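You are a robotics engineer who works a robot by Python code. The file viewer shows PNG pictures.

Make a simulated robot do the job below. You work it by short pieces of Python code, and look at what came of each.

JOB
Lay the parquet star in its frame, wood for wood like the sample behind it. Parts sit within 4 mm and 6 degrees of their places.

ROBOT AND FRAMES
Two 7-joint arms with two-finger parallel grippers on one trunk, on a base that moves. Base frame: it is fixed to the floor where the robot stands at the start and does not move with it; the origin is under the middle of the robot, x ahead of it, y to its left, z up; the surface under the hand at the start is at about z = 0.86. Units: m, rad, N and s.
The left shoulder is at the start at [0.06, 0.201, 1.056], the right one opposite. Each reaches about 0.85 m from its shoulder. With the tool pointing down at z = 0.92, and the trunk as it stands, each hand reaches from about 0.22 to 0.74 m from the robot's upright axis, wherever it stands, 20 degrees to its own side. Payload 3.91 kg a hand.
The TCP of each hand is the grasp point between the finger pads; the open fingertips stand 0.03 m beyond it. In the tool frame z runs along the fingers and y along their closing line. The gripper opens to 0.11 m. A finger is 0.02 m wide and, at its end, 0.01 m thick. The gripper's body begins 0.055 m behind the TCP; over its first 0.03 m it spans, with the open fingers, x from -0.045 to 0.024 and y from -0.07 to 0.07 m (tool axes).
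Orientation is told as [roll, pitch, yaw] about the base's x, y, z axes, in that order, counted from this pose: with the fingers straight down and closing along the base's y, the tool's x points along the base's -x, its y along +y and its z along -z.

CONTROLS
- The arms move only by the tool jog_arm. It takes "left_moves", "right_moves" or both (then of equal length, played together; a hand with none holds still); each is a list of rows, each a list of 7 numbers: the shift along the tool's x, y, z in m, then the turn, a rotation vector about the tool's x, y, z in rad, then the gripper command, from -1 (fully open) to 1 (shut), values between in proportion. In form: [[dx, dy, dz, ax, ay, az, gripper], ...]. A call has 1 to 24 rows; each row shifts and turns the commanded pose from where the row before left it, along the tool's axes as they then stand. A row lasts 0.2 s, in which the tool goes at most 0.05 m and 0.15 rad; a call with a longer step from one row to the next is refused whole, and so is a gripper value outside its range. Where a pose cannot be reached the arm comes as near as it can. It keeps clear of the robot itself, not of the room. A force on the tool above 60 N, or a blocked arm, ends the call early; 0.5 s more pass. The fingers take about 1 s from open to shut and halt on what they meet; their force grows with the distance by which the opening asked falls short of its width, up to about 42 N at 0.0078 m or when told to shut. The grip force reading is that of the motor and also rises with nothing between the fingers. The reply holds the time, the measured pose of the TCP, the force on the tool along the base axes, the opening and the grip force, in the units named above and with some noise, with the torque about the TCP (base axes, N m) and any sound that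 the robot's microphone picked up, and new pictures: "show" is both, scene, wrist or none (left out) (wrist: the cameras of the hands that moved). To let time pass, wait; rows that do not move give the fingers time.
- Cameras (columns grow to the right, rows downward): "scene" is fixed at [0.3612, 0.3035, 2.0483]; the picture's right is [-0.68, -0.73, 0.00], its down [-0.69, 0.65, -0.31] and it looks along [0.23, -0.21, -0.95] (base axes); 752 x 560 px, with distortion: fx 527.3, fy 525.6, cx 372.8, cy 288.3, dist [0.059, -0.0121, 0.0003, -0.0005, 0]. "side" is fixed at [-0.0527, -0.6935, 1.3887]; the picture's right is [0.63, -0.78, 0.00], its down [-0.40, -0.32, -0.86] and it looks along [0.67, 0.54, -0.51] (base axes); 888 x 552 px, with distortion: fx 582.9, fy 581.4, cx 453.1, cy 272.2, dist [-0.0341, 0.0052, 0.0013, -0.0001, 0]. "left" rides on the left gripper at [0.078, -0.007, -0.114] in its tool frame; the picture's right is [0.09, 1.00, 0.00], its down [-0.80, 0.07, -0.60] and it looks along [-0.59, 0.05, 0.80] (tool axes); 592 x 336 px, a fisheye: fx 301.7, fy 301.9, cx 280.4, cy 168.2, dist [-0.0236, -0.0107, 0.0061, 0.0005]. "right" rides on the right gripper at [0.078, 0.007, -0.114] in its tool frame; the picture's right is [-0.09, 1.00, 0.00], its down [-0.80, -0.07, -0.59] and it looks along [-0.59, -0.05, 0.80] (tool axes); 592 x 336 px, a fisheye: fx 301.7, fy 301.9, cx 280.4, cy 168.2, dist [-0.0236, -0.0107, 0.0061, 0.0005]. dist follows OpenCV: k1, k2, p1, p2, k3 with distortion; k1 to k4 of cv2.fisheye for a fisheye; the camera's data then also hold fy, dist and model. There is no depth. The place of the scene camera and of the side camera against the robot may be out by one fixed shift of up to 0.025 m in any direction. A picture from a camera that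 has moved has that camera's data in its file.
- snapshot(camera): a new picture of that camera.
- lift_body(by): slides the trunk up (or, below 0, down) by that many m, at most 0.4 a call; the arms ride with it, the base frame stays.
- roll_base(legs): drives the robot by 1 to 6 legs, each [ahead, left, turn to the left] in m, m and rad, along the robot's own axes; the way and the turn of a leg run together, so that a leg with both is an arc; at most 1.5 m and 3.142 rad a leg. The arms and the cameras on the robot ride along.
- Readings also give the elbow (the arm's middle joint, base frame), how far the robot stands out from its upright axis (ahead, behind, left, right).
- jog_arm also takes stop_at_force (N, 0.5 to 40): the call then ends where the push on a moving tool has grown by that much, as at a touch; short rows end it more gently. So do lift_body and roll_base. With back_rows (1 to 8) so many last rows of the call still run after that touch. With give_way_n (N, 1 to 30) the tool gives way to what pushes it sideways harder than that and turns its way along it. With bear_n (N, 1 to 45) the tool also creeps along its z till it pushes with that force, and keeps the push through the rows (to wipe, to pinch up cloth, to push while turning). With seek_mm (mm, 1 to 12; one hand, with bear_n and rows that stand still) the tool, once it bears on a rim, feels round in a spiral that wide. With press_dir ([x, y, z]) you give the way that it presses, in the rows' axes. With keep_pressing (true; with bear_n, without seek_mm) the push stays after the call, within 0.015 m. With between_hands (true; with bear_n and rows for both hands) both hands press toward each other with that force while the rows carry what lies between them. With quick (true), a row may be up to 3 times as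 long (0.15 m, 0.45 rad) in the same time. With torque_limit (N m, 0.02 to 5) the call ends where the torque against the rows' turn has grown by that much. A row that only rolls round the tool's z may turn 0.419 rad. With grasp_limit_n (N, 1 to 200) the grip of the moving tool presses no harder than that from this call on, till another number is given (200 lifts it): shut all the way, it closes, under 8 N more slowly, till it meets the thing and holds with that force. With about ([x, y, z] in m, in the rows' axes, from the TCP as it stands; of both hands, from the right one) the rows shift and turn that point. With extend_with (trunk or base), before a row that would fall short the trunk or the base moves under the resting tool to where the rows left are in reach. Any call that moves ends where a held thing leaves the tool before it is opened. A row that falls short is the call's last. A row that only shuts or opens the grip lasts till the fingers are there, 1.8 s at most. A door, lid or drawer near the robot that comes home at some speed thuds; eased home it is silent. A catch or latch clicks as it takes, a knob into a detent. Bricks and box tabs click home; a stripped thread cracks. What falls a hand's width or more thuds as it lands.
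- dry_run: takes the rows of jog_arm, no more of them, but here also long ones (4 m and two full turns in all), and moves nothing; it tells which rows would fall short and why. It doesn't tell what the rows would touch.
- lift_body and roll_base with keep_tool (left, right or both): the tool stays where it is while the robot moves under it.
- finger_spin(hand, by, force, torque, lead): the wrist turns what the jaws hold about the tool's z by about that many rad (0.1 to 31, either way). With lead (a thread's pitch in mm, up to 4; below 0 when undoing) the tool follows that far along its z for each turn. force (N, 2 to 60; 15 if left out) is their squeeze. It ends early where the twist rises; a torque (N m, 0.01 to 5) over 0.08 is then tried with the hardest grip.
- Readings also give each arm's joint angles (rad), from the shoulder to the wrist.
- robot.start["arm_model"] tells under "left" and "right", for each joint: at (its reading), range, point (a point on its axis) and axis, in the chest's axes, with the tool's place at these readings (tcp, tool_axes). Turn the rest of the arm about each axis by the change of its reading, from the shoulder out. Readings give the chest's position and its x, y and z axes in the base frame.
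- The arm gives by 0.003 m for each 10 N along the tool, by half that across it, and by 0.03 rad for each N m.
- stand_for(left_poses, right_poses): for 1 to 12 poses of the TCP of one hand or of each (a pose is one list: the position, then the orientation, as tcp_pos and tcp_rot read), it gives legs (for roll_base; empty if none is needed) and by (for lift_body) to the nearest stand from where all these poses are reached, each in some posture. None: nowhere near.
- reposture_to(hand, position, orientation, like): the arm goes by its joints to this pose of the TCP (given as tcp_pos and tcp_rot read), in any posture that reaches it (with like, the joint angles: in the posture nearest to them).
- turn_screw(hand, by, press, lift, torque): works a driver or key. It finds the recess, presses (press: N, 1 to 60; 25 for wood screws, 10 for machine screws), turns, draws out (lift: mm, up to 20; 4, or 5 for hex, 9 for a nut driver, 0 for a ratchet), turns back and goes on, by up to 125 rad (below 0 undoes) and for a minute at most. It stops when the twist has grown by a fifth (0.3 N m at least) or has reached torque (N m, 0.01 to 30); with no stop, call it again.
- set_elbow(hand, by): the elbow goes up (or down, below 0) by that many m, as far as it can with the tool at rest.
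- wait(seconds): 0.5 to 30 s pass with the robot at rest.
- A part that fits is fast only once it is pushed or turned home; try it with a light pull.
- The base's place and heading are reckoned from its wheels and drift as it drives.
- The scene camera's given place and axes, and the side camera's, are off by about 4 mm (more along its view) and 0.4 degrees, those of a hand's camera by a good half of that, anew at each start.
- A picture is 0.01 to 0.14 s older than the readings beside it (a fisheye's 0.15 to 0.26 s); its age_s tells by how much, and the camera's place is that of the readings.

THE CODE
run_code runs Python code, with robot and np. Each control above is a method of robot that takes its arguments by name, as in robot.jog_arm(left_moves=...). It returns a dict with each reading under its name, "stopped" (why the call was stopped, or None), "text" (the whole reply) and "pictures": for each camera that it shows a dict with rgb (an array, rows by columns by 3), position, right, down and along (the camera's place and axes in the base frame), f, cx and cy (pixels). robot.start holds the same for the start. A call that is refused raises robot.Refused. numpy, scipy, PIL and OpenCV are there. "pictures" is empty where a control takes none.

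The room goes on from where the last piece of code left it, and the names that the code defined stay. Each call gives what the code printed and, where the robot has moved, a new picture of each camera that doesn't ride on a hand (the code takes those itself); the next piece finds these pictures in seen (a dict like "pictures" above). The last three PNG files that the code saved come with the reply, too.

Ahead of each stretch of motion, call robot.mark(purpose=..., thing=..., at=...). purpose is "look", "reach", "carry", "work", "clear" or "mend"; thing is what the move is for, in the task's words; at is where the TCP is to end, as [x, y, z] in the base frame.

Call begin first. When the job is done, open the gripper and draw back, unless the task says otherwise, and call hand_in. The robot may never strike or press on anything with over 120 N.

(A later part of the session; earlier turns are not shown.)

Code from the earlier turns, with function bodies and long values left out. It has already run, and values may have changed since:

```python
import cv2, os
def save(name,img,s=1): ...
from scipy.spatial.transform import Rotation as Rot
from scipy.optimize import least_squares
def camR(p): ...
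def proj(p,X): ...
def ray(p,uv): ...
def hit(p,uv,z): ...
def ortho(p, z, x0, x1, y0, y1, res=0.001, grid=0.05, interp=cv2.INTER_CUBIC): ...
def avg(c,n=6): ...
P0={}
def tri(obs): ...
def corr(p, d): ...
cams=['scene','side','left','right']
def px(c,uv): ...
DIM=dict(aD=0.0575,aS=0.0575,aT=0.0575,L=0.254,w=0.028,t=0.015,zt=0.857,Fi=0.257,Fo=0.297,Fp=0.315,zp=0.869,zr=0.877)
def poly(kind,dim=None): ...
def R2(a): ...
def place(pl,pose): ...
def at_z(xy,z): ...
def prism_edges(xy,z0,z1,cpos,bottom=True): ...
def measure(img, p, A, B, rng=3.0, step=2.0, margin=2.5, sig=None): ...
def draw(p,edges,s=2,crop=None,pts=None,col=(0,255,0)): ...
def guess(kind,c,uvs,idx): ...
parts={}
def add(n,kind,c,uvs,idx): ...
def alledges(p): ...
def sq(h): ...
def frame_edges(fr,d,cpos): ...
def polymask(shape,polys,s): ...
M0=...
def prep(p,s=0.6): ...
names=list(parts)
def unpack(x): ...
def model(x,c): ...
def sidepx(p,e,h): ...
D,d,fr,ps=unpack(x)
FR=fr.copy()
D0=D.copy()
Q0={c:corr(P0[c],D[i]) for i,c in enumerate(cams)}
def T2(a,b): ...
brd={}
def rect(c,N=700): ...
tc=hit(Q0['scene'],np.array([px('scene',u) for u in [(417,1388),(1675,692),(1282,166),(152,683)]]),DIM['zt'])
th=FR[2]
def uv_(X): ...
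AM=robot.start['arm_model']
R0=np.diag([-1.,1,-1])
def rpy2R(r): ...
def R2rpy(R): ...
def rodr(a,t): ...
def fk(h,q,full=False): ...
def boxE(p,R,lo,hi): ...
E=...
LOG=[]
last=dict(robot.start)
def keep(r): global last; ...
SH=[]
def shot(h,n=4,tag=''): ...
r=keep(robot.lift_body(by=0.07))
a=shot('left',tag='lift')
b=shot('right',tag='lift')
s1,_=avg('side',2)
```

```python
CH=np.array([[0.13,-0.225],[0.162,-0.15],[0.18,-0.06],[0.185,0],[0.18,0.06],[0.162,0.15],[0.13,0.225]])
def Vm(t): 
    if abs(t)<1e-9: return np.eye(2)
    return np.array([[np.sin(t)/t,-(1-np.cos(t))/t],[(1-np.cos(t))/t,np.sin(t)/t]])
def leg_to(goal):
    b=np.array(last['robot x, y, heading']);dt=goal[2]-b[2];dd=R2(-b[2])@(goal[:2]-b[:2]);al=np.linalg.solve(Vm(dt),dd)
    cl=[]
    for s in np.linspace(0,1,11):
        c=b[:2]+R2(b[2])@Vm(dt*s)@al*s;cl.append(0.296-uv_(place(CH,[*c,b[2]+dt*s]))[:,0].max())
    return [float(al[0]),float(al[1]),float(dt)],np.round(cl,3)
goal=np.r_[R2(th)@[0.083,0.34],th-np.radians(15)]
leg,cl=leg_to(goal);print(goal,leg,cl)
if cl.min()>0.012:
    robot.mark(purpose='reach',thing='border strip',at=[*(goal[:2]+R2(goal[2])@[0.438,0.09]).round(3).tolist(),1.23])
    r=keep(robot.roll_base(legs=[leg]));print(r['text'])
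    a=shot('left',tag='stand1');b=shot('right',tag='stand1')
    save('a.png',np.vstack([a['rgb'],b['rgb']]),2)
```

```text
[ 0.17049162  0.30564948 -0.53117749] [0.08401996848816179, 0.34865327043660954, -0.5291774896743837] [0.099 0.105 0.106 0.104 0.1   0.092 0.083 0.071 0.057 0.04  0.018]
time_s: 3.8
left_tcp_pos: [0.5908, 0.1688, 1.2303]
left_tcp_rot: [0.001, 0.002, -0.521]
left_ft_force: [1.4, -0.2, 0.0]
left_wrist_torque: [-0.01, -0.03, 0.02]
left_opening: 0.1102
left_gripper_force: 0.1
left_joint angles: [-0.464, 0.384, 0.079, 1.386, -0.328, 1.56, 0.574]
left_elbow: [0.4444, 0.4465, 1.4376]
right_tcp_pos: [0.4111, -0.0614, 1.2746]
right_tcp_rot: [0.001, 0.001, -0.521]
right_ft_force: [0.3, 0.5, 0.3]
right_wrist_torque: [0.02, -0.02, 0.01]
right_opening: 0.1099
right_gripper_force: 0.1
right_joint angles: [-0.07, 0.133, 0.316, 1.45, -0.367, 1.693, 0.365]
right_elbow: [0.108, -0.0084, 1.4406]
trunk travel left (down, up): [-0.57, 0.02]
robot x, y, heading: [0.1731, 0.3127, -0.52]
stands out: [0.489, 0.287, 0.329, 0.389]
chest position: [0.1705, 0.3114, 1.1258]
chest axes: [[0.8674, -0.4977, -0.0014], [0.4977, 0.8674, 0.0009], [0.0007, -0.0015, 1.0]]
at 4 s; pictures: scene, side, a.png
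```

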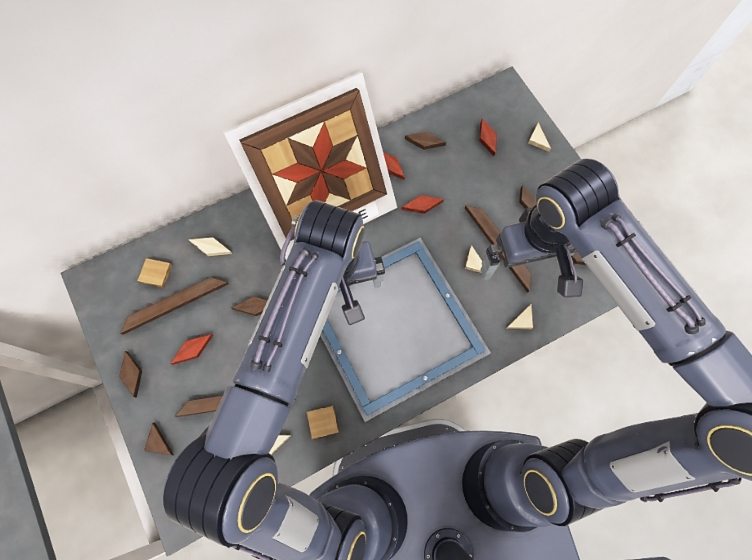

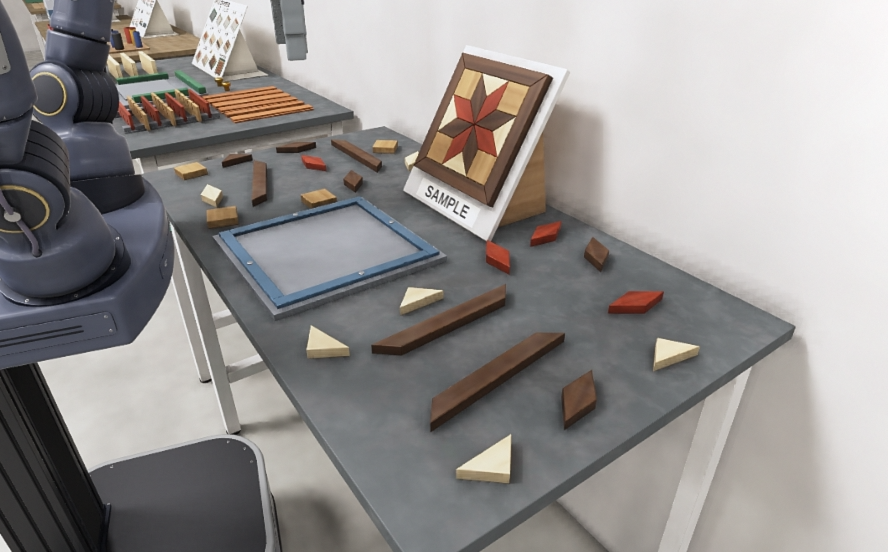

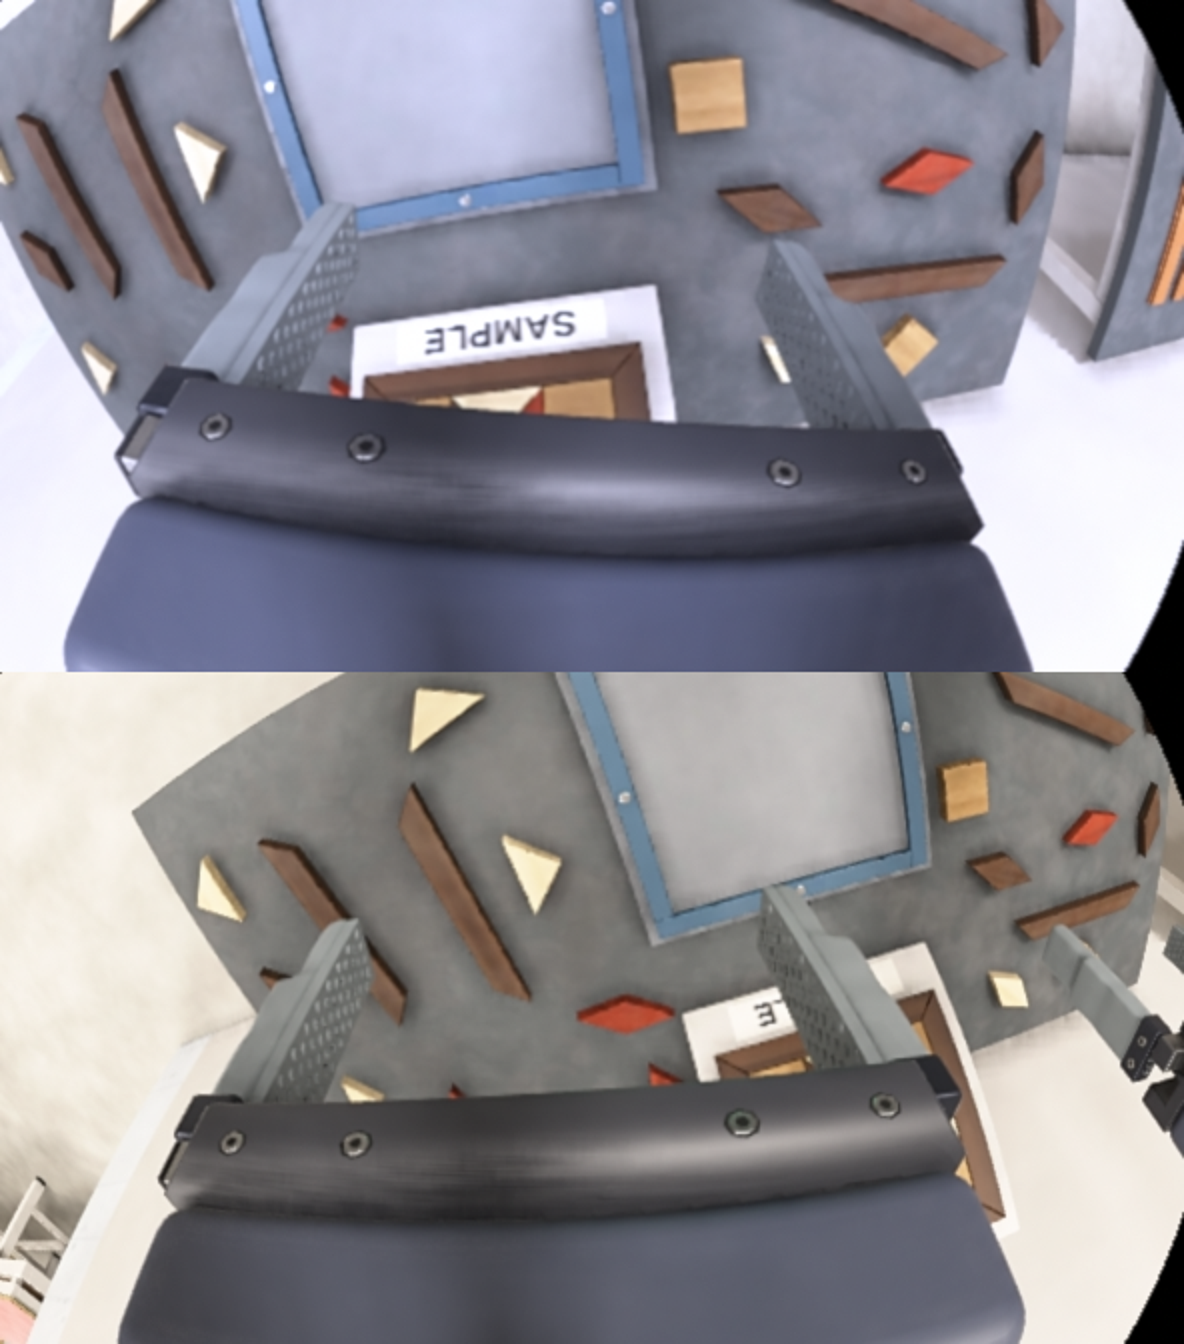

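```python
import time, copy
def mk(R,p): T=np.eye(4);T[:3,:3]=R;T[:3,3]=p;return T
def Rz(a): return np.array([[np.cos(a),-np.sin(a),0],[np.sin(a),np.cos(a),0],[0,0,1.]])
def ex(d): return mk(Rot.from_rotvec(d[3:6]).as_matrix(),d[:3])
def lg(T): return np.r_[T[:3,3],Rot.from_matrix(T[:3,:3]).as_rotvec()]
inv=np.linalg.inv
def P2T(po,z): return mk(Rz(po[2]),[po[0],po[1],z])
def yawof(T): return np.arctan2(T[1,0],T[0,0])
def camT(p):
    U,S_,Vt=np.linalg.svd(camR(p).T);return mk(U@Vt,p['position'])
def withT(p,T):
    q=dict(p);q['position']=T[:3,3];q['right'],q['down'],q['along']=T[:3,0],T[:3,1],T[:3,2];return q
def toolT(h,rd=None):
    rd=rd or last;return mk(rpy2R(rd[h+'_tcp_rot']),rd[h+'_tcp_pos'])
# nominal camera place in the tool frame
XN={}
for h in ['left','right']:
    L=[inv(toolT(h,p['rd']))@camT(p) for p in SH if p['hand']==h];print(h,np.array([lg(T) for T in L]).round(4))
    XN[h]=ex(np.mean([lg(T) for T in L],0))
XN['left'][:3,3]=[0.078,-0.007,-0.114];XN['right'][:3,3]=[0.078,0.007,-0.114]
# the map: origin in the frame's middle, x away from the robot
G0=P2T(FR,0.0)
OB={n:dict(kind=q['kind'],pose=np.r_[R2(-th)@(q['pose'][:2]-FR[:2]),q['pose'][2]-th],on='zt') for n,q in parts.items()}
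def obT(o,d=None): return o['T'] if 'T' in o else P2T(o['pose'],(d or DIM)[o['on']])
def solid(xy,z0,z1,T=None):
    n=len(xy);nx=np.roll(xy,-1,0);N=np.c_[nx[:,1]-xy[:,1],xy[:,0]-nx[:,0],np.zeros(n)];N/=np.linalg.norm(N,axis=1)[:,None]
    b=(N[:,:2]*xy).sum(1);N=np.vstack([N,[0,0,1],[0,0,-1]]);b=np.r_[b,z1,-z0]
    if T is not None: N=N@T[:3,:3].T;b=b+N@T[:3,3]
    return N,b
def rectxy(x0,x1,y0,y1): return np.array([[x1,y1],[x0,y1],[x0,y0],[x1,y0]])
def blocked(C,X,sol,m):
    N,b=sol;dv=X-C;den=dv@N.T;num=(b+m-N@C)[None]
    with np.errstate(divide='ignore',invalid='ignore'): t=num/den
    t0=np.where(den<0,t,-np.inf).max(1);t1=np.where(den>0,t,np.inf).min(1)
    return (t0<t1)&(t0<1)&(t1>0)
def pedges(xy,z0,z1,T=None):
    nx=np.roll(xy,-1,0);A=np.vstack([at_z(xy,z1),at_z(xy,z0)]);B=np.vstack([at_z(nx,z1),at_z(nx,z0)])
    if T is not None: A=A@T[:3,:3].T+T[:3,3];B=B@T[:3,:3].T+T[:3,3]
    return A,B
def oedges(n,o,d):
    if n=='F':
        L=[pedges(sq(d['Fo']),d['zp'],d['zr']),pedges(sq(d['Fi'])[::-1],d['zp'],d['zr']),pedges(sq(d['Fp']),d['zt'],d['zp'])]
        return np.vstack([l[0] for l in L]),np.vstack([l[1] for l in L])
    return pedges(poly(o['kind'],d),0,d['t'],obT(o,d))
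def fsolids(d):
    a,b=d['Fi']/2,d['Fo']/2
    return [solid(rectxy(*r),d['zp'],d['zr']) for r in [(a,b,-b,b),(-b,-a,-b,b),(-b,b,a,b),(-b,b,-b,-a)]]+[solid(sq(d['Fp']),d['zt'],d['zp'])]
def gsolids(T,op):
    o=op/2;S_=[solid(rectxy(-0.024,0.024,-0.06,0.06),-0.11,-0.054,T)]
    for s in (1,-1):
        for (w,t_,z0,z1) in [(0.0105,0.010,0,0.03),(0.0115,0.016,-0.056,0.002)]:
            y=sorted([s*o,s*(o+t_)]);S_.append(solid(rectxy(-w,w,*y),z0,z1,T))
    return S_
bB=np.array([(inv(G0)@np.r_[brd[k],1])[:3] for k in ['BL','BR','TL']]);e1=bB[0]-bB[1];e2=bB[2]-bB[0]
e1/=np.linalg.norm(e1);e2-=e1*(e1@e2);e2/=np.linalg.norm(e2);TB=mk(np.c_[e2,e1,np.cross(e2,e1)],bB[1])
BOARD=solid(rectxy(0,0.34,0,0.3),-0.014,0.017,TB)
def observe(p,Tc,Tt,objs,d,use,rng,step=2.5,gmin=7,minside=3.0,mask=None,sig=None):
    # edge points of the things in use, seen from Tc; Tt is the tool's pose, for what the fingers hide
    q=withT(p,Tc);C=Tc[:3,3]
    if 'im' not in p: p['im']=prep(p,0.5)
    sol={n:solid(poly(o['kind'],d),0,d['t'],obT(o,d)) for n,o in objs.items()}
    fs=fsolids(d);gs=gsolids(Tt,p['rd'][p['hand']+'_opening']) if Tt is not None else []
    out={}
    for n in use:
        A,B=oedges(n,objs.get(n),d);k=len(A)//2 if n!='F' else 4;L=[]
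        for i in range(len(A)):
            top=(i//k)%2==0;a,b=A[i],B[i];oth=A[i+k] if top else A[i-k];up=(a-oth) if top else (oth-a)
            face=np.cross(b-a,up)@(C-a)>0
            if not top and not face: continue
            cc=Tc[:3,:3].T@((a+b)/2-C)
            if cc[2]<0.02: continue
            if face:
                mid=(a+b)/2;w=proj(q,np.array([mid,mid+(b-a)*0.01,mid+(oth-a)]));t=w[1]-w[0];t/=np.linalg.norm(t);v=w[2]-w[0]
                if abs(v[0]*t[1]-v[1]*t[0])<minside: continue
            m=measure(p['im'],q,a,b,rng=rng,step=step,sig=sig)
            if m is None: continue
            ok=m['ok']&(m['g']>gmin)
            if not ok.any(): continue
            X=m['X'];Xs=X+(C-X)/np.linalg.norm(C-X,axis=1)[:,None]*0.002
            for n2,s2 in sol.items():
                if n2!=n and ok.any(): ok&=~blocked(C,Xs,s2,-0.0002 if abs(obT(objs[n2],d)[2,3]+d['t']-X[0,2])<0.001 else 0.0012)
            for s2 in fs: ok&=~blocked(C,Xs,s2,-0.0003)
            for s2 in gs: ok&=~blocked(C,X,s2,0.0018)
            ok&=~blocked(C,X,BOARD,0.004)
            if mask is not None:
                u=np.clip(m['uv'].round().astype(int),0,np.array(mask.shape[::-1])-1);ok&=mask[u[:,1],u[:,0]]>0
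            for j in np.where(ok)[0]: L.append((i,m['s'][j],*m['uv'][j],*m['n'][j],(0 if face else 1) if top else 2))
        if L: out[n]=np.array(L)
    return out
def resid(p,Tc,objs,d,obs):
    q=withT(p,Tc);X=[];O=[]
    for n,o in obs.items():
        A,B=oedges(n,objs.get(n),d);i=o[:,0].astype(int);X.append(A[i]+(B[i]-A[i])*o[:,1:2]);O.append(o)
    if not X: return np.zeros(0)
    O=np.vstack(O);return ((proj(q,np.vstack(X))-O[:,2:4])*O[:,4:6]).sum(1)
def show(p,Tc,objs,d=None,obs=None,s=2.5,crop=None,use=None):
    d=d or DIM;E=[]
    for n in (use or ['F']+list(objs)):
        A,B=oedges(n,objs.get(n),d);k=len(A)//2 if n!='F' else 4
        for i in range(len(A)):
            if (i//k)%2==0 and (Tc[:3,:3].T@((A[i]+B[i])/2-Tc[:3,3]))[2]>0.02: E.append((A[i],B[i]))
    return draw(withT(p,Tc),E,s,crop,None if not obs else np.vstack([o[:,2:4] for o in obs.values()]))
# rough place of the left stand from the screws
G={0:G0,1:G0.copy()};DX={h:D0[cams.index(h)].copy() for h in XN}
def predT(p,Gs,dx): return inv(Gs)@camT(p)@ex(dx)
scr=np.array([[0.14,0,0.884],[0,0.14,0.884],[-0.14,0,0.884],[0,-0.14,0.884]])
def f(x):
    Gs=P2T(x,0);r=[]
    for p,ii,uv in [(SH[-2],[0,1,3],[(465,201),(609,8),(269,87)]),(SH[-1],[0,1,3],[(801,889-672),(906,727-672),(625,797-672)])]:
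        r.append((proj(withT(p,predT(p,Gs,DX[p['hand']])),scr[ii])-((np.array(uv)+.5)/2-.5)).ravel())
    return np.concatenate(r)
s=least_squares(f,FR);print(s.x,FR,s.fun.round(1));G[1]=P2T(s.x,0)
for p in SH: p['stand']=1 if p['tag']=='stand1' else 0
save('a.png',np.vstack([show(p,predT(p,G[1],DX[p['hand']]),OB,s=2) for p in SH[-2:]]))
```

```text
left [[ 0.0794 -0.0058 -0.1142 -0.5137 -0.4704  1.4297]
 [ 0.0774 -0.0061 -0.1142 -0.5137 -0.4677  1.4265]
 [ 0.0781 -0.0063 -0.1148 -0.5139 -0.4711  1.4281]]
right [[ 0.0785  0.0069 -0.1133 -0.4795 -0.5267  1.5967]
 [ 0.0777  0.0068 -0.1152 -0.4807 -0.5269  1.5967]
 [ 0.0782  0.0068 -0.1141 -0.4814 -0.5269  1.5982]]
[ 0.53461689  0.08072285 -0.26400686] [ 0.53534758  0.0812254  -0.2693781 ] [ 0.2 -0.4  0.3 -0.8  0.  -0.8 -0.2  1.2  0.   0.5 -0.3  0.7]
at 4 s; pictures: a.png
```

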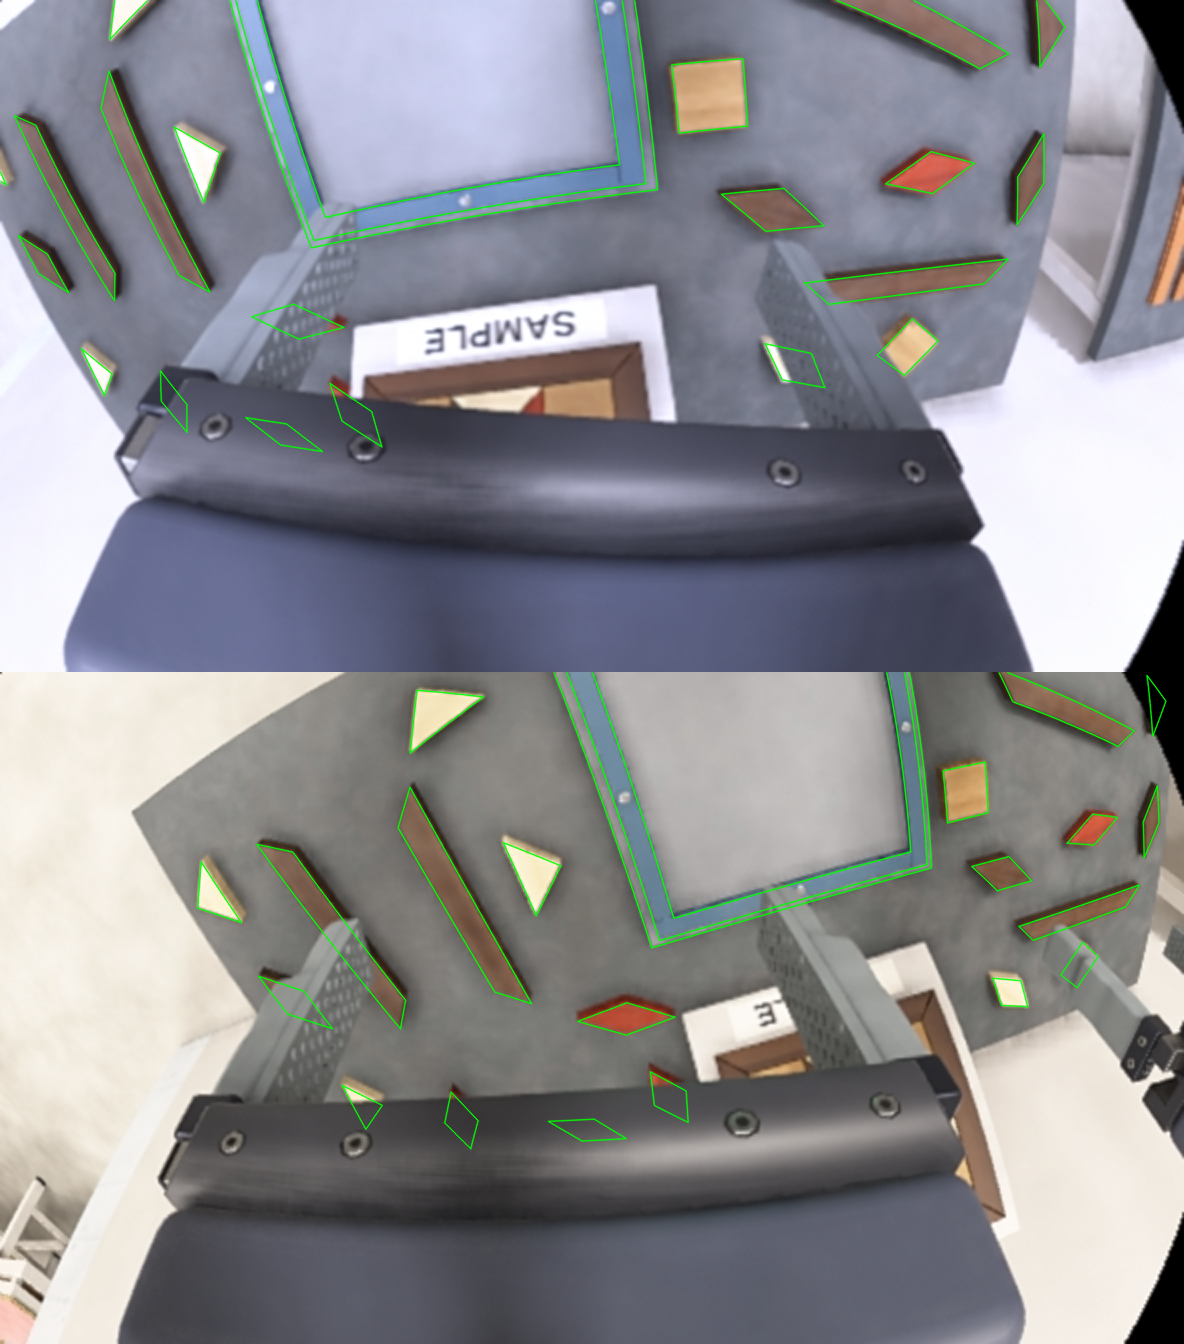

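```python
def solve(V,Fs,free,its=5,verbose=False):
    # V: name->array; Fs: (function of V, names it uses, robust?) ; residuals are already scaled
    idx={};k=0
    for n in free: idx[n]=k;k+=len(V[n])
    for it in range(its):
        H=np.eye(k)*1e-6;g=np.zeros(k);allr=[]
        for fn,ns,rob in Fs:
            r=fn(V)
            if len(r)==0: continue
            w=1/(1+(r/rob)**2) if rob else np.ones(len(r))
            if rob: allr.append(r)
            cols=[];J=[]
            for n in ns:
                if n not in idx: continue
                for j in range(len(V[n])):
                    o=V[n][j];V[n][j]=o+1e-6;J.append((fn(V)-r)/1e-6);V[n][j]=o;cols.append(idx[n]+j)
            if not cols: continue
            J=np.array(J).T;H[np.ix_(cols,cols)]+=J.T@(J*w[:,None]);g[cols]+=J.T@(w*r)
        dx=-np.linalg.solve(H,g)
        for n in free: V[n]+=dx[idx[n]:idx[n]+len(V[n])]
        if np.abs(dx).max()<3e-6: break
    C=np.sqrt(np.diag(inv(H)))
    return {n:C[idx[n]:idx[n]+len(V[n])] for n in free},(np.concatenate(allr) if allr else np.zeros(1))
KD={'D':['aD'],'S':['aS'],'T':['aT'],'B':['L','w']}
SG=0.5
def objfactor(p,ck,T0,n,o,ob):
    ks=['Fi','Fo','Fp','zp','zr','zt'] if n=='F' else KD[o['kind']]+['t',o['on']]
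    def fn(V):
        d={k:V[k][0] for k in ks}
        return resid(p,T0@ex(V[ck]),{} if n=='F' else {n:dict(kind=o['kind'],on=o['on'],pose=V[n])},d,{n:ob})/SG
    return fn,[ck]+ks+([] if n=='F' else [n]),1.0
def toolof(p,Tc): return Tc@inv(ex(DX[p['hand']]))@inv(XN[p['hand']])
FX=[]
for c in ['scene','side']:
    p=dict(P0[c]);p.update(Tc=inv(G0)@camT(Q0[c]),objs=list(OB),mask=M0[c]);FX.append(p)
for p in SH: p['Tc']=predT(p,G[p['stand']],DX[p['hand']]);p['objs']=list(OB)
def bundle(pics,rngs=(2.5,1.8,1.5),fixed=(),verbose=True):
    for rng in rngs:
        V={k:np.array([v]) for k,v in DIM.items()};Fs=[];free=set(DIM)
        for n,o in OB.items(): V[n]=o['pose'].copy()
        for h in DX: V['X'+h]=DX[h].copy();free.add('X'+h);Fs.append((lambda V,h=h:(V['X'+h]-XP[h])/XS,['X'+h],0))
        for k in G: V['G%d'%k]=np.r_[G[k][:2,3],yawof(G[k])]
        for i,p in enumerate(pics):
            ck='c%d'%i;V[ck]=np.zeros(6);free.add(ck);T0=p['Tc'];hand='hand' in p
            objs={n:OB[n] for n in p['objs']}
            if 'held' in p: objs['held']=dict(kind=p['held'][0],T=toolof(p,T0)@p['held'][1])
            obs=observe(p,T0,toolof(p,T0) if hand else None,objs,DIM,['F']+p['objs'],rng,step=3,mask=p.get('mask'));p['obs']=obs
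            for n,ob in obs.items():
                Fs.append(objfactor(p,ck,T0,n,OB.get(n),ob))
                if n!='F' and n not in free:
                    free.add(n);Fs.append((lambda V,n=n,p0=V[n].copy():(V[n]-p0)/[0.003,0.003,0.05],[n],0))
            if hand:
                gk='G%d'%p['stand'];free.add(gk);Tr=camT(p);xk='X'+p['hand']
                Fs.append((lambda V,T0=T0,ck=ck,gk=gk,Tr=Tr,xk=xk:lg(inv(inv(P2T(V[gk],0))@Tr@ex(V[xk]))@T0@ex(V[ck]))/np.repeat([0.0005,0.001],3),[ck,gk,xk],0))
        for k in DIM: Fs.append((lambda V,k=k,v=DIM[k]:(V[k]-v)/0.003,[k],0))
        sd_,r=solve(V,Fs,sorted(free-set(fixed)),its=4)
        for k in DIM: DIM[k]=float(V[k][0])
        for n in OB: OB[n]['pose']=V[n]
        for h in DX: DX[h]=V['X'+h]
        for k in G: G[k]=P2T(V['G%d'%k],0)
        for i,p in enumerate(pics): p['Tc']=p['Tc']@ex(V['c%d'%i])
        if verbose: print(rng,len(r),np.median(np.abs(r))*SG)
    if verbose:
        print({k:(round(DIM[k]*1000,2),round(float(sd_[k][0])*1000,2)) for k in DIM if k in sd_})
        for h in DX: print(h,(DX[h]*1000).round(2),(sd_['X'+h]*1000).round(2) if 'X'+h in sd_ else '')
        for k in G: print(k,V['G%d'%k].round(4))
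        for p in pics:
            if 'hand' in p: print(p['hand'],p['tag'],(lg(inv(predT(p,G[p['stand']],DX[p['hand']]))@p['Tc'])*1000).round(1))
XP={h:np.zeros(6) for h in DX};XS=np.repeat([0.002,0.003],3)
t0=time.time();bundle(FX+SH,(3,2,1.5));print(time.time()-t0)
save('a.png',np.vstack([show(p,p['Tc'],OB,obs=p['obs'],s=2) for p in SH[-2:]]))
```

```text
3 6141 0.17970053425248078
2 6067 0.17147783015489462
1.5 6055 0.16666641385794237
{'aD': (57.4, 0.17), 'aS': (57.63, 0.15), 'aT': (57.6, 0.18), 'L': (258.09, 0.46), 'w': (29.33, 0.08), 't': (15.95, 0.07), 'zt': (860.78, 1.16), 'Fi': (260.94, 0.36), 'Fo': (299.53, 0.39), 'Fp': (319.11, 0.41), 'zp': (872.53, 1.16), 'zr': (880.31, 1.16)}
left [-0.21  1.07  2.73 -3.37 -2.37 -5.76] [1.45 1.37 1.26 0.81 1.38 1.75]
right [-0.21 -0.93 -2.93 -2.61 -0.23  1.88] [1.44 1.37 1.27 0.88 1.38 1.75]
0 [ 0.5375  0.0808 -0.2701]
1 [ 0.535   0.0787 -0.2656]
left start [ 0.   0.2  0.5 -0.7  0.9 -0.9]
right start [-0.2 -0.1 -0.2  0.3  0.8  0.3]
left lift [ 0.2  0.  -0.6 -0.5 -1.1  1.3]
right lift [-0.   0.1  0.1 -0.5  0.8  0.1]
left stand1 [-0.2 -0.2  0.3  0.9 -0.  -1.1]
right stand1 [ 0.2 -0.  -0.  -0.  -1.6 -0.2]
23.963881492614746
at 4 s; pictures: a.png
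```

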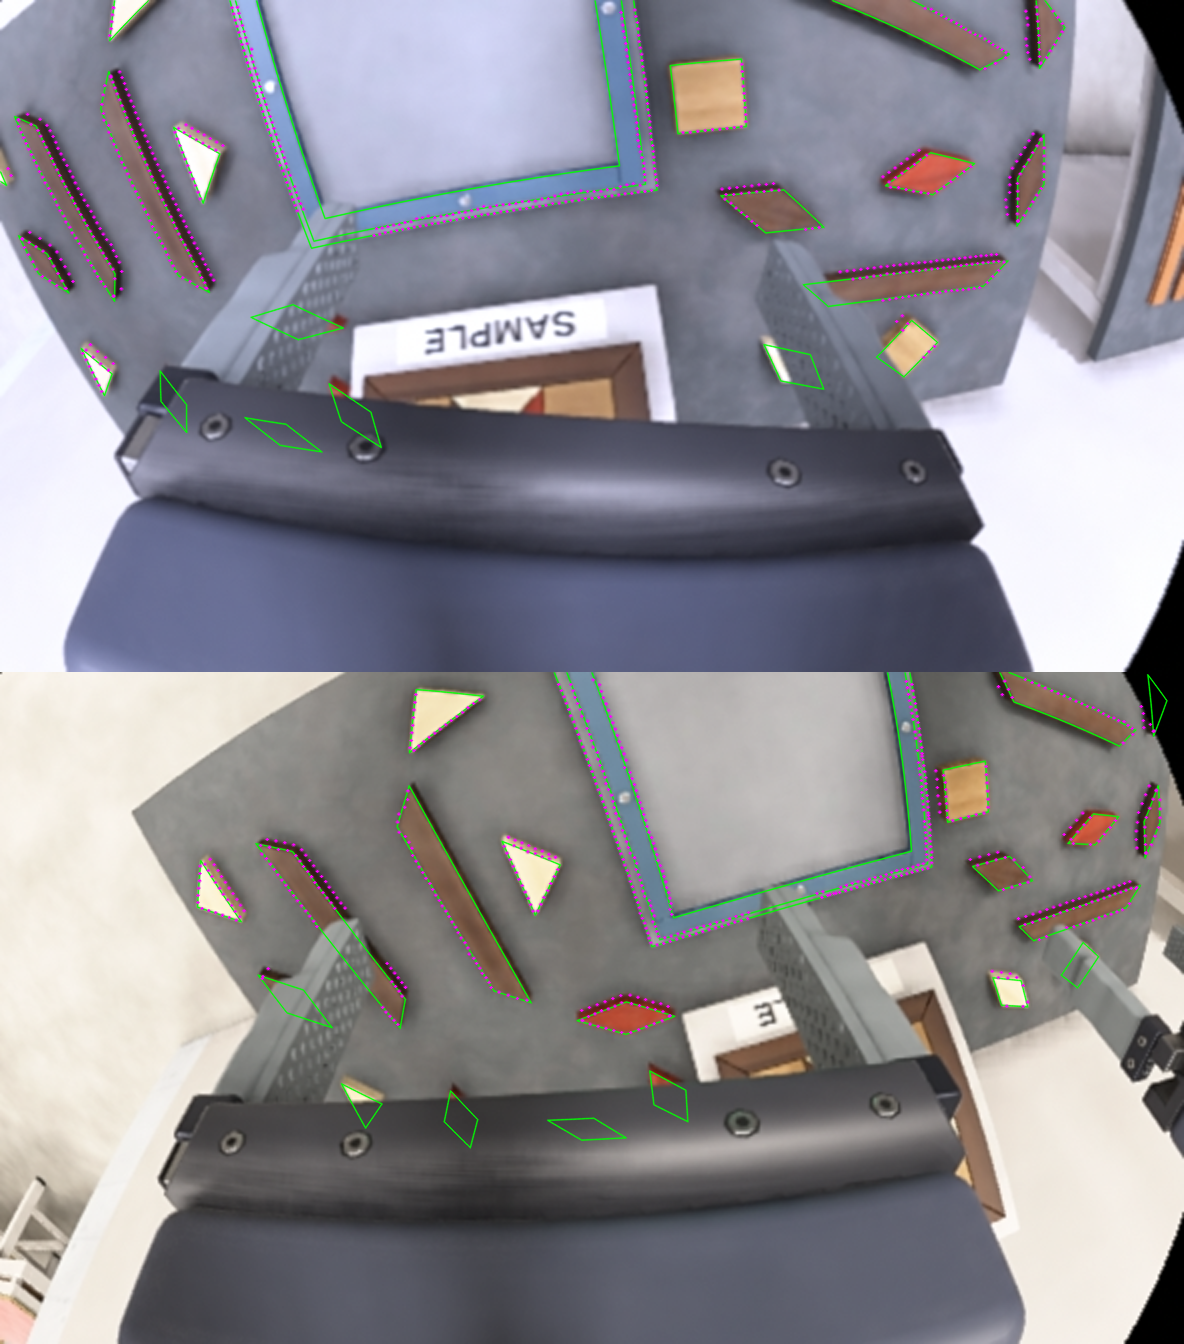

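```python
def fingerE(op):
    E=[];o=op/2
    for s in (1,-1):
        y=sorted([s*o,s*(o+0.01)]);E+=boxE(np.zeros(3),np.eye(3),[-0.01,y[0],0.0],[0.01,y[1],0.03])
    return E
ims=[]
for h in ['left','right']:
    ps_=[p for p in SH if p['hand']==h];p=dict(ps_[-1]);p['rgb']=np.mean([q['rgb'] for q in ps_],0).astype(np.uint8)
    q=withT(p,XN[h]@ex(DX[h]));row=[]
    for cr in [(120,200,85,175),(365,445,85,175)]:
        row+= [draw(q,fingerE(0.11),6,cr),draw(q,[],6,cr)]
    ims.append(np.hstack(row))
save('a.png',np.vstack(ims))
```

```text
at 4 s; pictures: a.png
```

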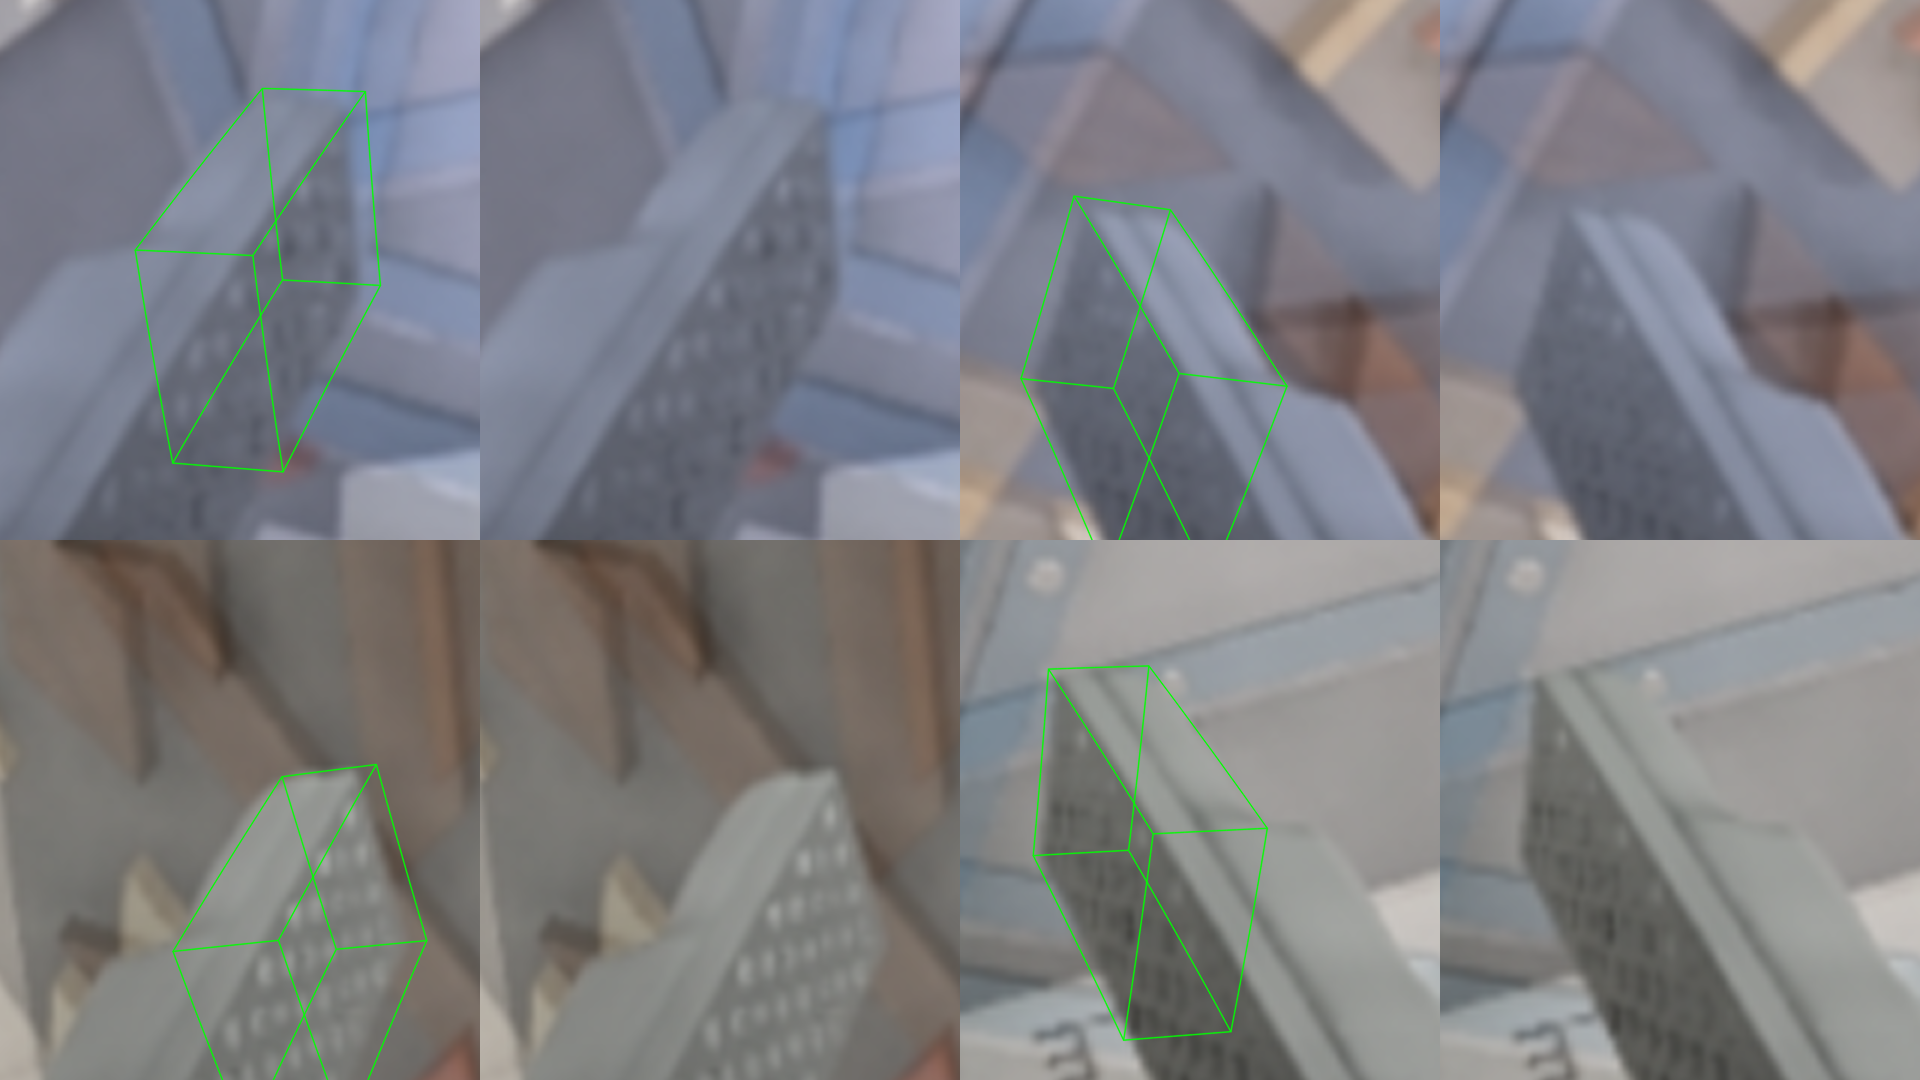

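```python
TIPS={'left':[(176.25,101.25),(179.6,132.1),(386.9,119.6),(377.3,148.8)],'right':[(178.9,122.9),(186.9,152.1),(380.8,107.4),(378.4,137.1)]}
TIPX=np.array([[0.01,-0.055,0.03],[-0.01,-0.055,0.03],[0.01,0.055,0.03],[-0.01,0.055,0.03]])
def tipres(h,dx): return ((proj(withT(P0[h],XN[h]@ex(dx)),TIPX)-np.array(TIPS[h]))/0.8).ravel()
_solve=solve
def solve(V,Fs,free,its=5,verbose=False):
    Fs=list(Fs)+[(lambda V,h=h:tipres(h,V['X'+h]),['X'+h],0) for h in DX if 'X'+h in free]
    return _solve(V,Fs,free,its)
bundle(FX+SH,(1.5,1.5))
for h in DX: print(h,(tipres(h,DX[h])*0.8).round(1))
STAND=1
def Ry(a): return np.array([[np.cos(a),0,np.sin(a)],[0,1,0],[-np.sin(a),0,np.cos(a)]])
def tipT(xyz,psi,phi=0.0):
    # tool pose in the map whose fingertip middle is at xyz
    R=Rz(psi)@Ry(-phi)@R0;return mk(R,np.array(xyz)-R[:,2]*0.03)
def psiof(T): return np.arctan2(-T[0,1],T[1,1])
def wrap(a): return (a+np.pi)%(2*np.pi)-np.pi
def gcmd(op): return float(np.clip(1-2*op/0.11,-1,1))
CMD={h:toolT(h) for h in DX};GR={h:-1.0 for h in DX};BIAS={h:np.zeros(3) for h in DX}
def rounded(P,rad):
    P=[np.array(p,float) for p in P];P=[P[0]]+[b for a,b in zip(P,P[1:]) if np.linalg.norm(b-a)>1e-7];out=[P[0]]
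    for i in range(1,len(P)-1):
        a,b,c=P[i-1:i+2];r_=rad[i-1] if np.ndim(rad) else rad
        la,lc=np.linalg.norm(a-b),np.linalg.norm(c-b);s=b+(a-b)/la*min(r_,la*(0.8 if i==1 else 0.5));e=b+(c-b)/lc*min(r_,lc*(0.8 if i==len(P)-2 else 0.5))
        out+=[(1-t)**2*s+2*t*(1-t)*b+t*t*e for t in np.linspace(0,1,12)]
    out.append(P[-1]);return np.array(out)
def law(t,a=0.25):
    v=1/(1-a);return np.where(t<a,v*t*t/(2*a),np.where(t>1-a,1-v*(1-t)**2/(2*a),v*(t-a/2)))
def poses(T0,T1,via=(),rad=0.06,turn=(0,1),dpsi=None,n=None,vmax=0.045,nmin=3):
    C=rounded([T0[:3,3],*via,T1[:3,3]],rad);L=np.r_[0,np.cumsum(np.linalg.norm(np.diff(C,axis=0),axis=1))]
    if dpsi is None: dpsi=wrap(psiof(T1)-psiof(T0))
    rest=Rot.from_matrix((Rz(dpsi)@T0[:3,:3]).T@T1[:3,:3]).as_rotvec()
    def build(N,a):
        t=np.arange(N+1)/N;s=law(t,a);w=law(np.clip((t-turn[0])/(turn[1]-turn[0]),0,1),a)
        Pp=np.stack([np.interp(s*L[-1],L,C[:,k]) for k in range(3)],1) if L[-1]>1e-9 else np.tile(C[0],(N+1,1))
        return [mk(Rz(dpsi*w[i])@T0[:3,:3]@Rot.from_rotvec(rest*w[i]).as_matrix(),Pp[i]) for i in range(N+1)]
    for N,a in [(N,0.25) for N in range(n or nmin,25)]+[(24,0.15),(24,0.08)]+[(N,0.1) for N in range(25,49)]:
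        Ts=build(N,a);d=np.array([lg(inv(A)@B) for A,B in zip(Ts,Ts[1:])])
        if np.linalg.norm(d[:,:3],axis=1).max()<=vmax and np.linalg.norm(d[:,3:],axis=1).max()<=0.147: return Ts
    raise ValueError('too long')
def rows_of(Ts,g0,g1=None,gs=(0,1)):
    N=len(Ts)-1;g1=g0 if g1 is None else g1
    return [[*map(float,lg(inv(Ts[i])@Ts[i+1])),float(g0+(g1-g0)*np.clip(((i+1)/N-gs[0])/(gs[1]-gs[0]),0,1))] for i in range(N)]
def brief(h):
    e=lg(inv(CMD[h])@toolT(h))*1000
    print(h,'t',last['time_s'],'stop',last['stopped'],'err',e.round(1),'F',last[h+'_ft_force'],'op',last[h+'_opening'],'gf',last[h+'_gripper_force'],'q',last[h+'_joint angles'],'trunk',last['trunk travel left (down, up)'])
def run(h,rows,check=True,**kw):
    for k in range(0,len(rows),24):
        rw=rows[k:k+24]
        if check:
            t=robot.dry_run(**{h+'_moves':rw})['text']
            if not DRYOK(t): raise RuntimeError(t)
        r=keep(robot.jog_arm(**{h+'_moves':rw},**kw));GR[h]=rw[-1][6]
        if r['stopped']:
            CMD[h]=toolT(h);print('STOPPED',r['text']);return r
        for w in rw: CMD[h]=CMD[h]@ex(np.array(w[:6]))
        for l in r['text'].split('\n'):
            if not any(l.startswith(k_) for k_ in list(r)+['at ']): print('>>',l)
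        for k_ in r:
            if k_ not in robot.start: print('>>',k_,r[k_])
    brief(h);return r
def toCmd(h,T):
    A=G[STAND]@T;A[:3,3]+=BIAS[h];return A
def toMap(h,T):
    A=T.copy();A[:3,3]-=BIAS[h];return inv(G[STAND])@A
def mark(purpose,thing,T): robot.mark(purpose=purpose,thing=thing,at=[round(float(v),3) for v in T[:3,3]])
ZT=lambda:DIM['zt']+DIM['t']
for n in OB: print(n,OB[n]['pose'][:2].round(4),np.degrees(wrap(OB[n]['pose'][2])).round(1),end=' | ')
o=OB['B2'];T1=toCmd('left',tipT([*o['pose'][:2],ZT()+0.11],o['pose'][2]+np.pi))
rw=rows_of(poses(CMD['left'],T1),-1,gcmd(0.05),(0.3,0.9));print(len(rw));print(robot.dry_run(left_moves=rw))
```

```text
1.5 6040 0.16665607002279326
1.5 6085 0.16877739773960182
{'aD': (57.34, 0.16), 'aS': (57.56, 0.14), 'aT': (57.57, 0.18), 'L': (258.02, 0.43), 'w': (29.31, 0.08), 't': (15.93, 0.07), 'zt': (856.95, 0.66), 'Fi': (260.7, 0.31), 'Fo': (299.21, 0.33), 'Fp': (318.83, 0.35), 'zp': (868.69, 0.66), 'zr': (876.41, 0.65)}
left [-0.05 -0.24  7.2  -3.4  -2.26 -6.39] [0.27 0.25 0.49 0.81 1.06 1.22]
right [ 0.39 -1.93  1.4  -2.54 -0.09  1.33] [0.28 0.26 0.5  0.87 1.05 1.23]
0 [ 0.539   0.081  -0.2696]
1 [ 0.5364  0.0781 -0.265 ]
left start [ 0.   0.3  0.4 -0.7  0.9 -0.9]
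right start [-0.2 -0.1 -0.2  0.3  0.8  0.4]
left lift [ 0.2  0.1 -0.6 -0.5 -1.1  1.4]
right lift [-0.   0.1  0.1 -0.5  0.8  0.1]
left stand1 [-0.3 -0.2  0.2  0.8 -0.  -1. ]
right stand1 [ 0.3 -0.1  0.1 -0.  -1.6 -0.2]
left [ 1.  -0.9  0.4  1.4 -0.9 -1.3 -0.5  0.7]
right [-0.2 -0.3  0.6  0.5 -0.  -1.1 -0.3  1.1]
S1 [0.3736 0.432 ] -39.9 | S2 [0.0809 0.2094] -89.4 | S3 [-0.1003  0.5465] -82.9 | S4 [-0.1167  0.2396] -104.7 | K1 [0.1758 0.5632] -10.0 | K2 [0.1903 0.2626] 67.2 | K3 [ 0.3882 -0.3036] 51.2 | K4 [ 0.0867 -0.5496] 26.1 | R1 [0.1643 0.4257] 100.1 | R2 [ 0.2345 -0.209 ] 73.1 | R3 [ 0.3694 -0.1921] -166.7 | R4 [ 0.3203 -0.449 ] -12.9 | T1 [ 0.0443 -0.2357] 0.6 | T2 [-0.1353 -0.2659] 105.2 | T3 [-0.0655 -0.5737] -177.0 | T4 [ 0.2581 -0.553 ] -10.1 | B1 [0.2856 0.4224] -90.0 | B2 [0.0131 0.386 ] -110.0 | B3 [ 0.0526 -0.3198] -176.5 | B4 [ 0.0329 -0.4512] 7.8 | X1 [0.3747 0.293 ] 44.9 | X2 [-0.1022  0.3648] 83.3 | X3 [0.0111 0.5707] 7.5 | 14
{'stopped': None, 'text': 'every row is in reach', 'every row is in reach': '', 'pictures': {}}
at 4 s; pictures: scene, side
```

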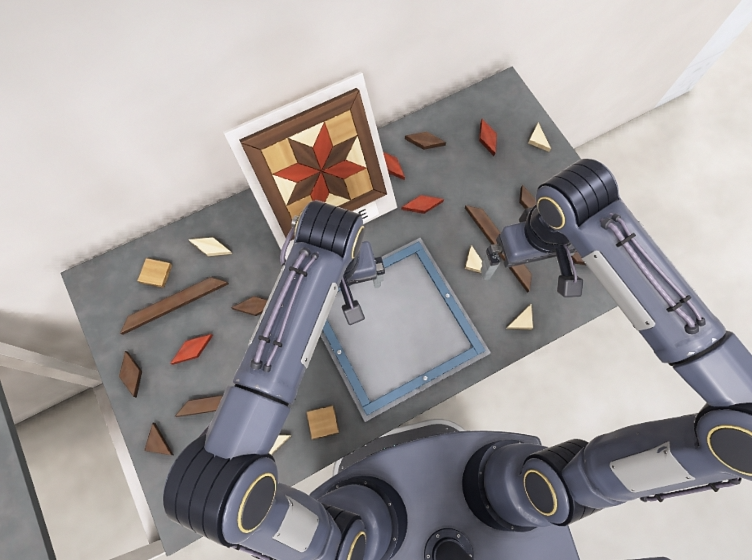

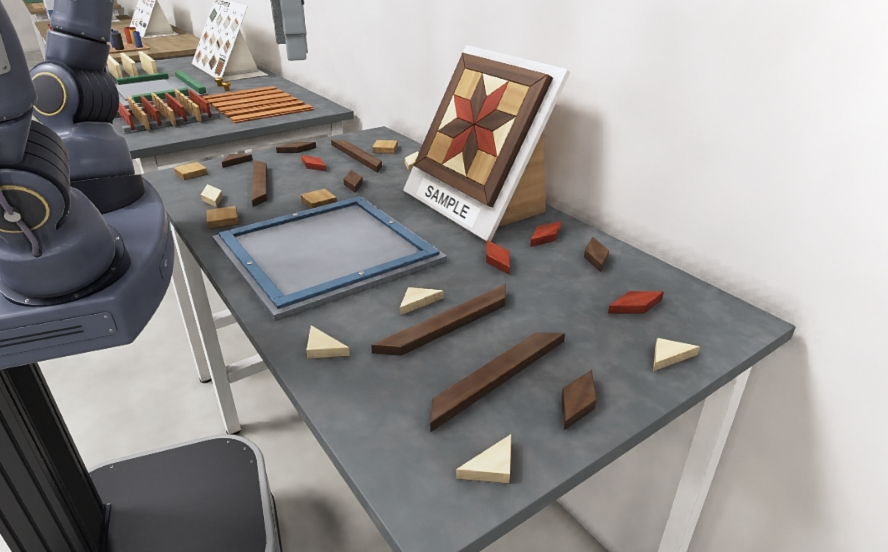

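```python
def DRYOK(t): return t.strip().startswith('every row is in reach')
o=OB['B2'];TL=toCmd('left',tipT([*o['pose'][:2],ZT()+0.11],o['pose'][2]+np.pi))
o=OB['B4'];TR=toCmd('right',tipT([*o['pose'][:2],ZT()+0.11],o['pose'][2]))
pl=poses(CMD['left'],TL);pr=poses(CMD['right'],TR);N=max(len(pl),len(pr))-1
rl=rows_of(poses(CMD['left'],TL,n=N),-1,gcmd(0.046),(0.3,0.9));rr=rows_of(poses(CMD['right'],TR,n=N),-1,gcmd(0.046),(0.3,0.9))
t=robot.dry_run(left_moves=rl,right_moves=rr)['text'];print(t)
if 'every row' in t:
    mark('reach','border strip',TR)
    r=keep(robot.jog_arm(left_moves=rl,right_moves=rr));print(r['text'])
    CMD['left']=TL;CMD['right']=TR;GR['left']=GR['right']=gcmd(0.046);brief('left');brief('right')
    def look(h,tag,n=6):
        p=shot(h,n,tag);p['stand']=STAND;p['objs']=[k for k in OB if not OB[k].get('gone')];p['Tc']=predT(p,G[STAND],DX[h]);p['cmd']=CMD[h].copy();return p
    a=look('left','hovB2');b=look('right','hovB4')
    save('a.png',np.vstack([show(p,p['Tc'],OB,s=2) for p in (a,b)]))
```

```text
every row is in reach
time_s: 7.7
left_tcp_pos: [0.6503, 0.4478, 1.0131]
left_tcp_rot: [0.001, 0.003, 0.955]
left_ft_force: [-0.4, 0.1, -0.2]
left_wrist_torque: [-0.04, -0.04, -0.03]
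left_opening: 0.0457
left_gripper_force: 0.2
left_joint angles: [0.005, 0.202, -0.415, 2.044, -0.335, 0.798, 1.288]
left_elbow: [0.4367, 0.5221, 1.4379]
right_tcp_pos: [0.4501, -0.3646, 1.0148]
right_tcp_rot: [0.001, 0.003, -0.13]
right_ft_force: [0.2, 0.3, 0.7]
right_wrist_torque: [0.02, -0.04, 0.02]
right_opening: 0.0457
right_gripper_force: 0.1
right_joint angles: [0.428, 0.829, 0.136, 0.925, -0.447, 1.299, -0.632]
right_elbow: [0.2319, -0.1564, 1.3046]
left joints allow a turn about the tool's z of: [4.363, -2.967]
right joints allow a turn about the tool's z of: [4.014, -2.443]
trunk travel left (down, up): [-0.57, 0.02]
robot x, y, heading: [0.173, 0.3127, -0.52]
stands out: [0.628, 0.287, 0.403, 0.509]
chest position: [0.1708, 0.311, 1.1259]
chest axes: [[0.8675, -0.4974, -0.0019], [0.4974, 0.8675, 0.0003], [0.0015, -0.0012, 1.0]]
left t 7.7 stop None err [-0.5  0.2 -0.2 -1.   3.   2. ] F [-0.4, 0.1, -0.2] op 0.0457 gf 0.2 q [0.005, 0.202, -0.415, 2.044, -0.335, 0.798, 1.288] trunk [-0.57, 0.02]
right t 7.7 stop None err [ 0.1  1.3 -1.9 -1.   3.   1. ] F [0.2, 0.3, 0.7] op 0.0457 gf 0.1 q [0.428, 0.829, 0.136, 0.925, -0.447, 1.299, -0.632] trunk [-0.57, 0.02]
at 8 s; pictures: scene, side, a.png
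```

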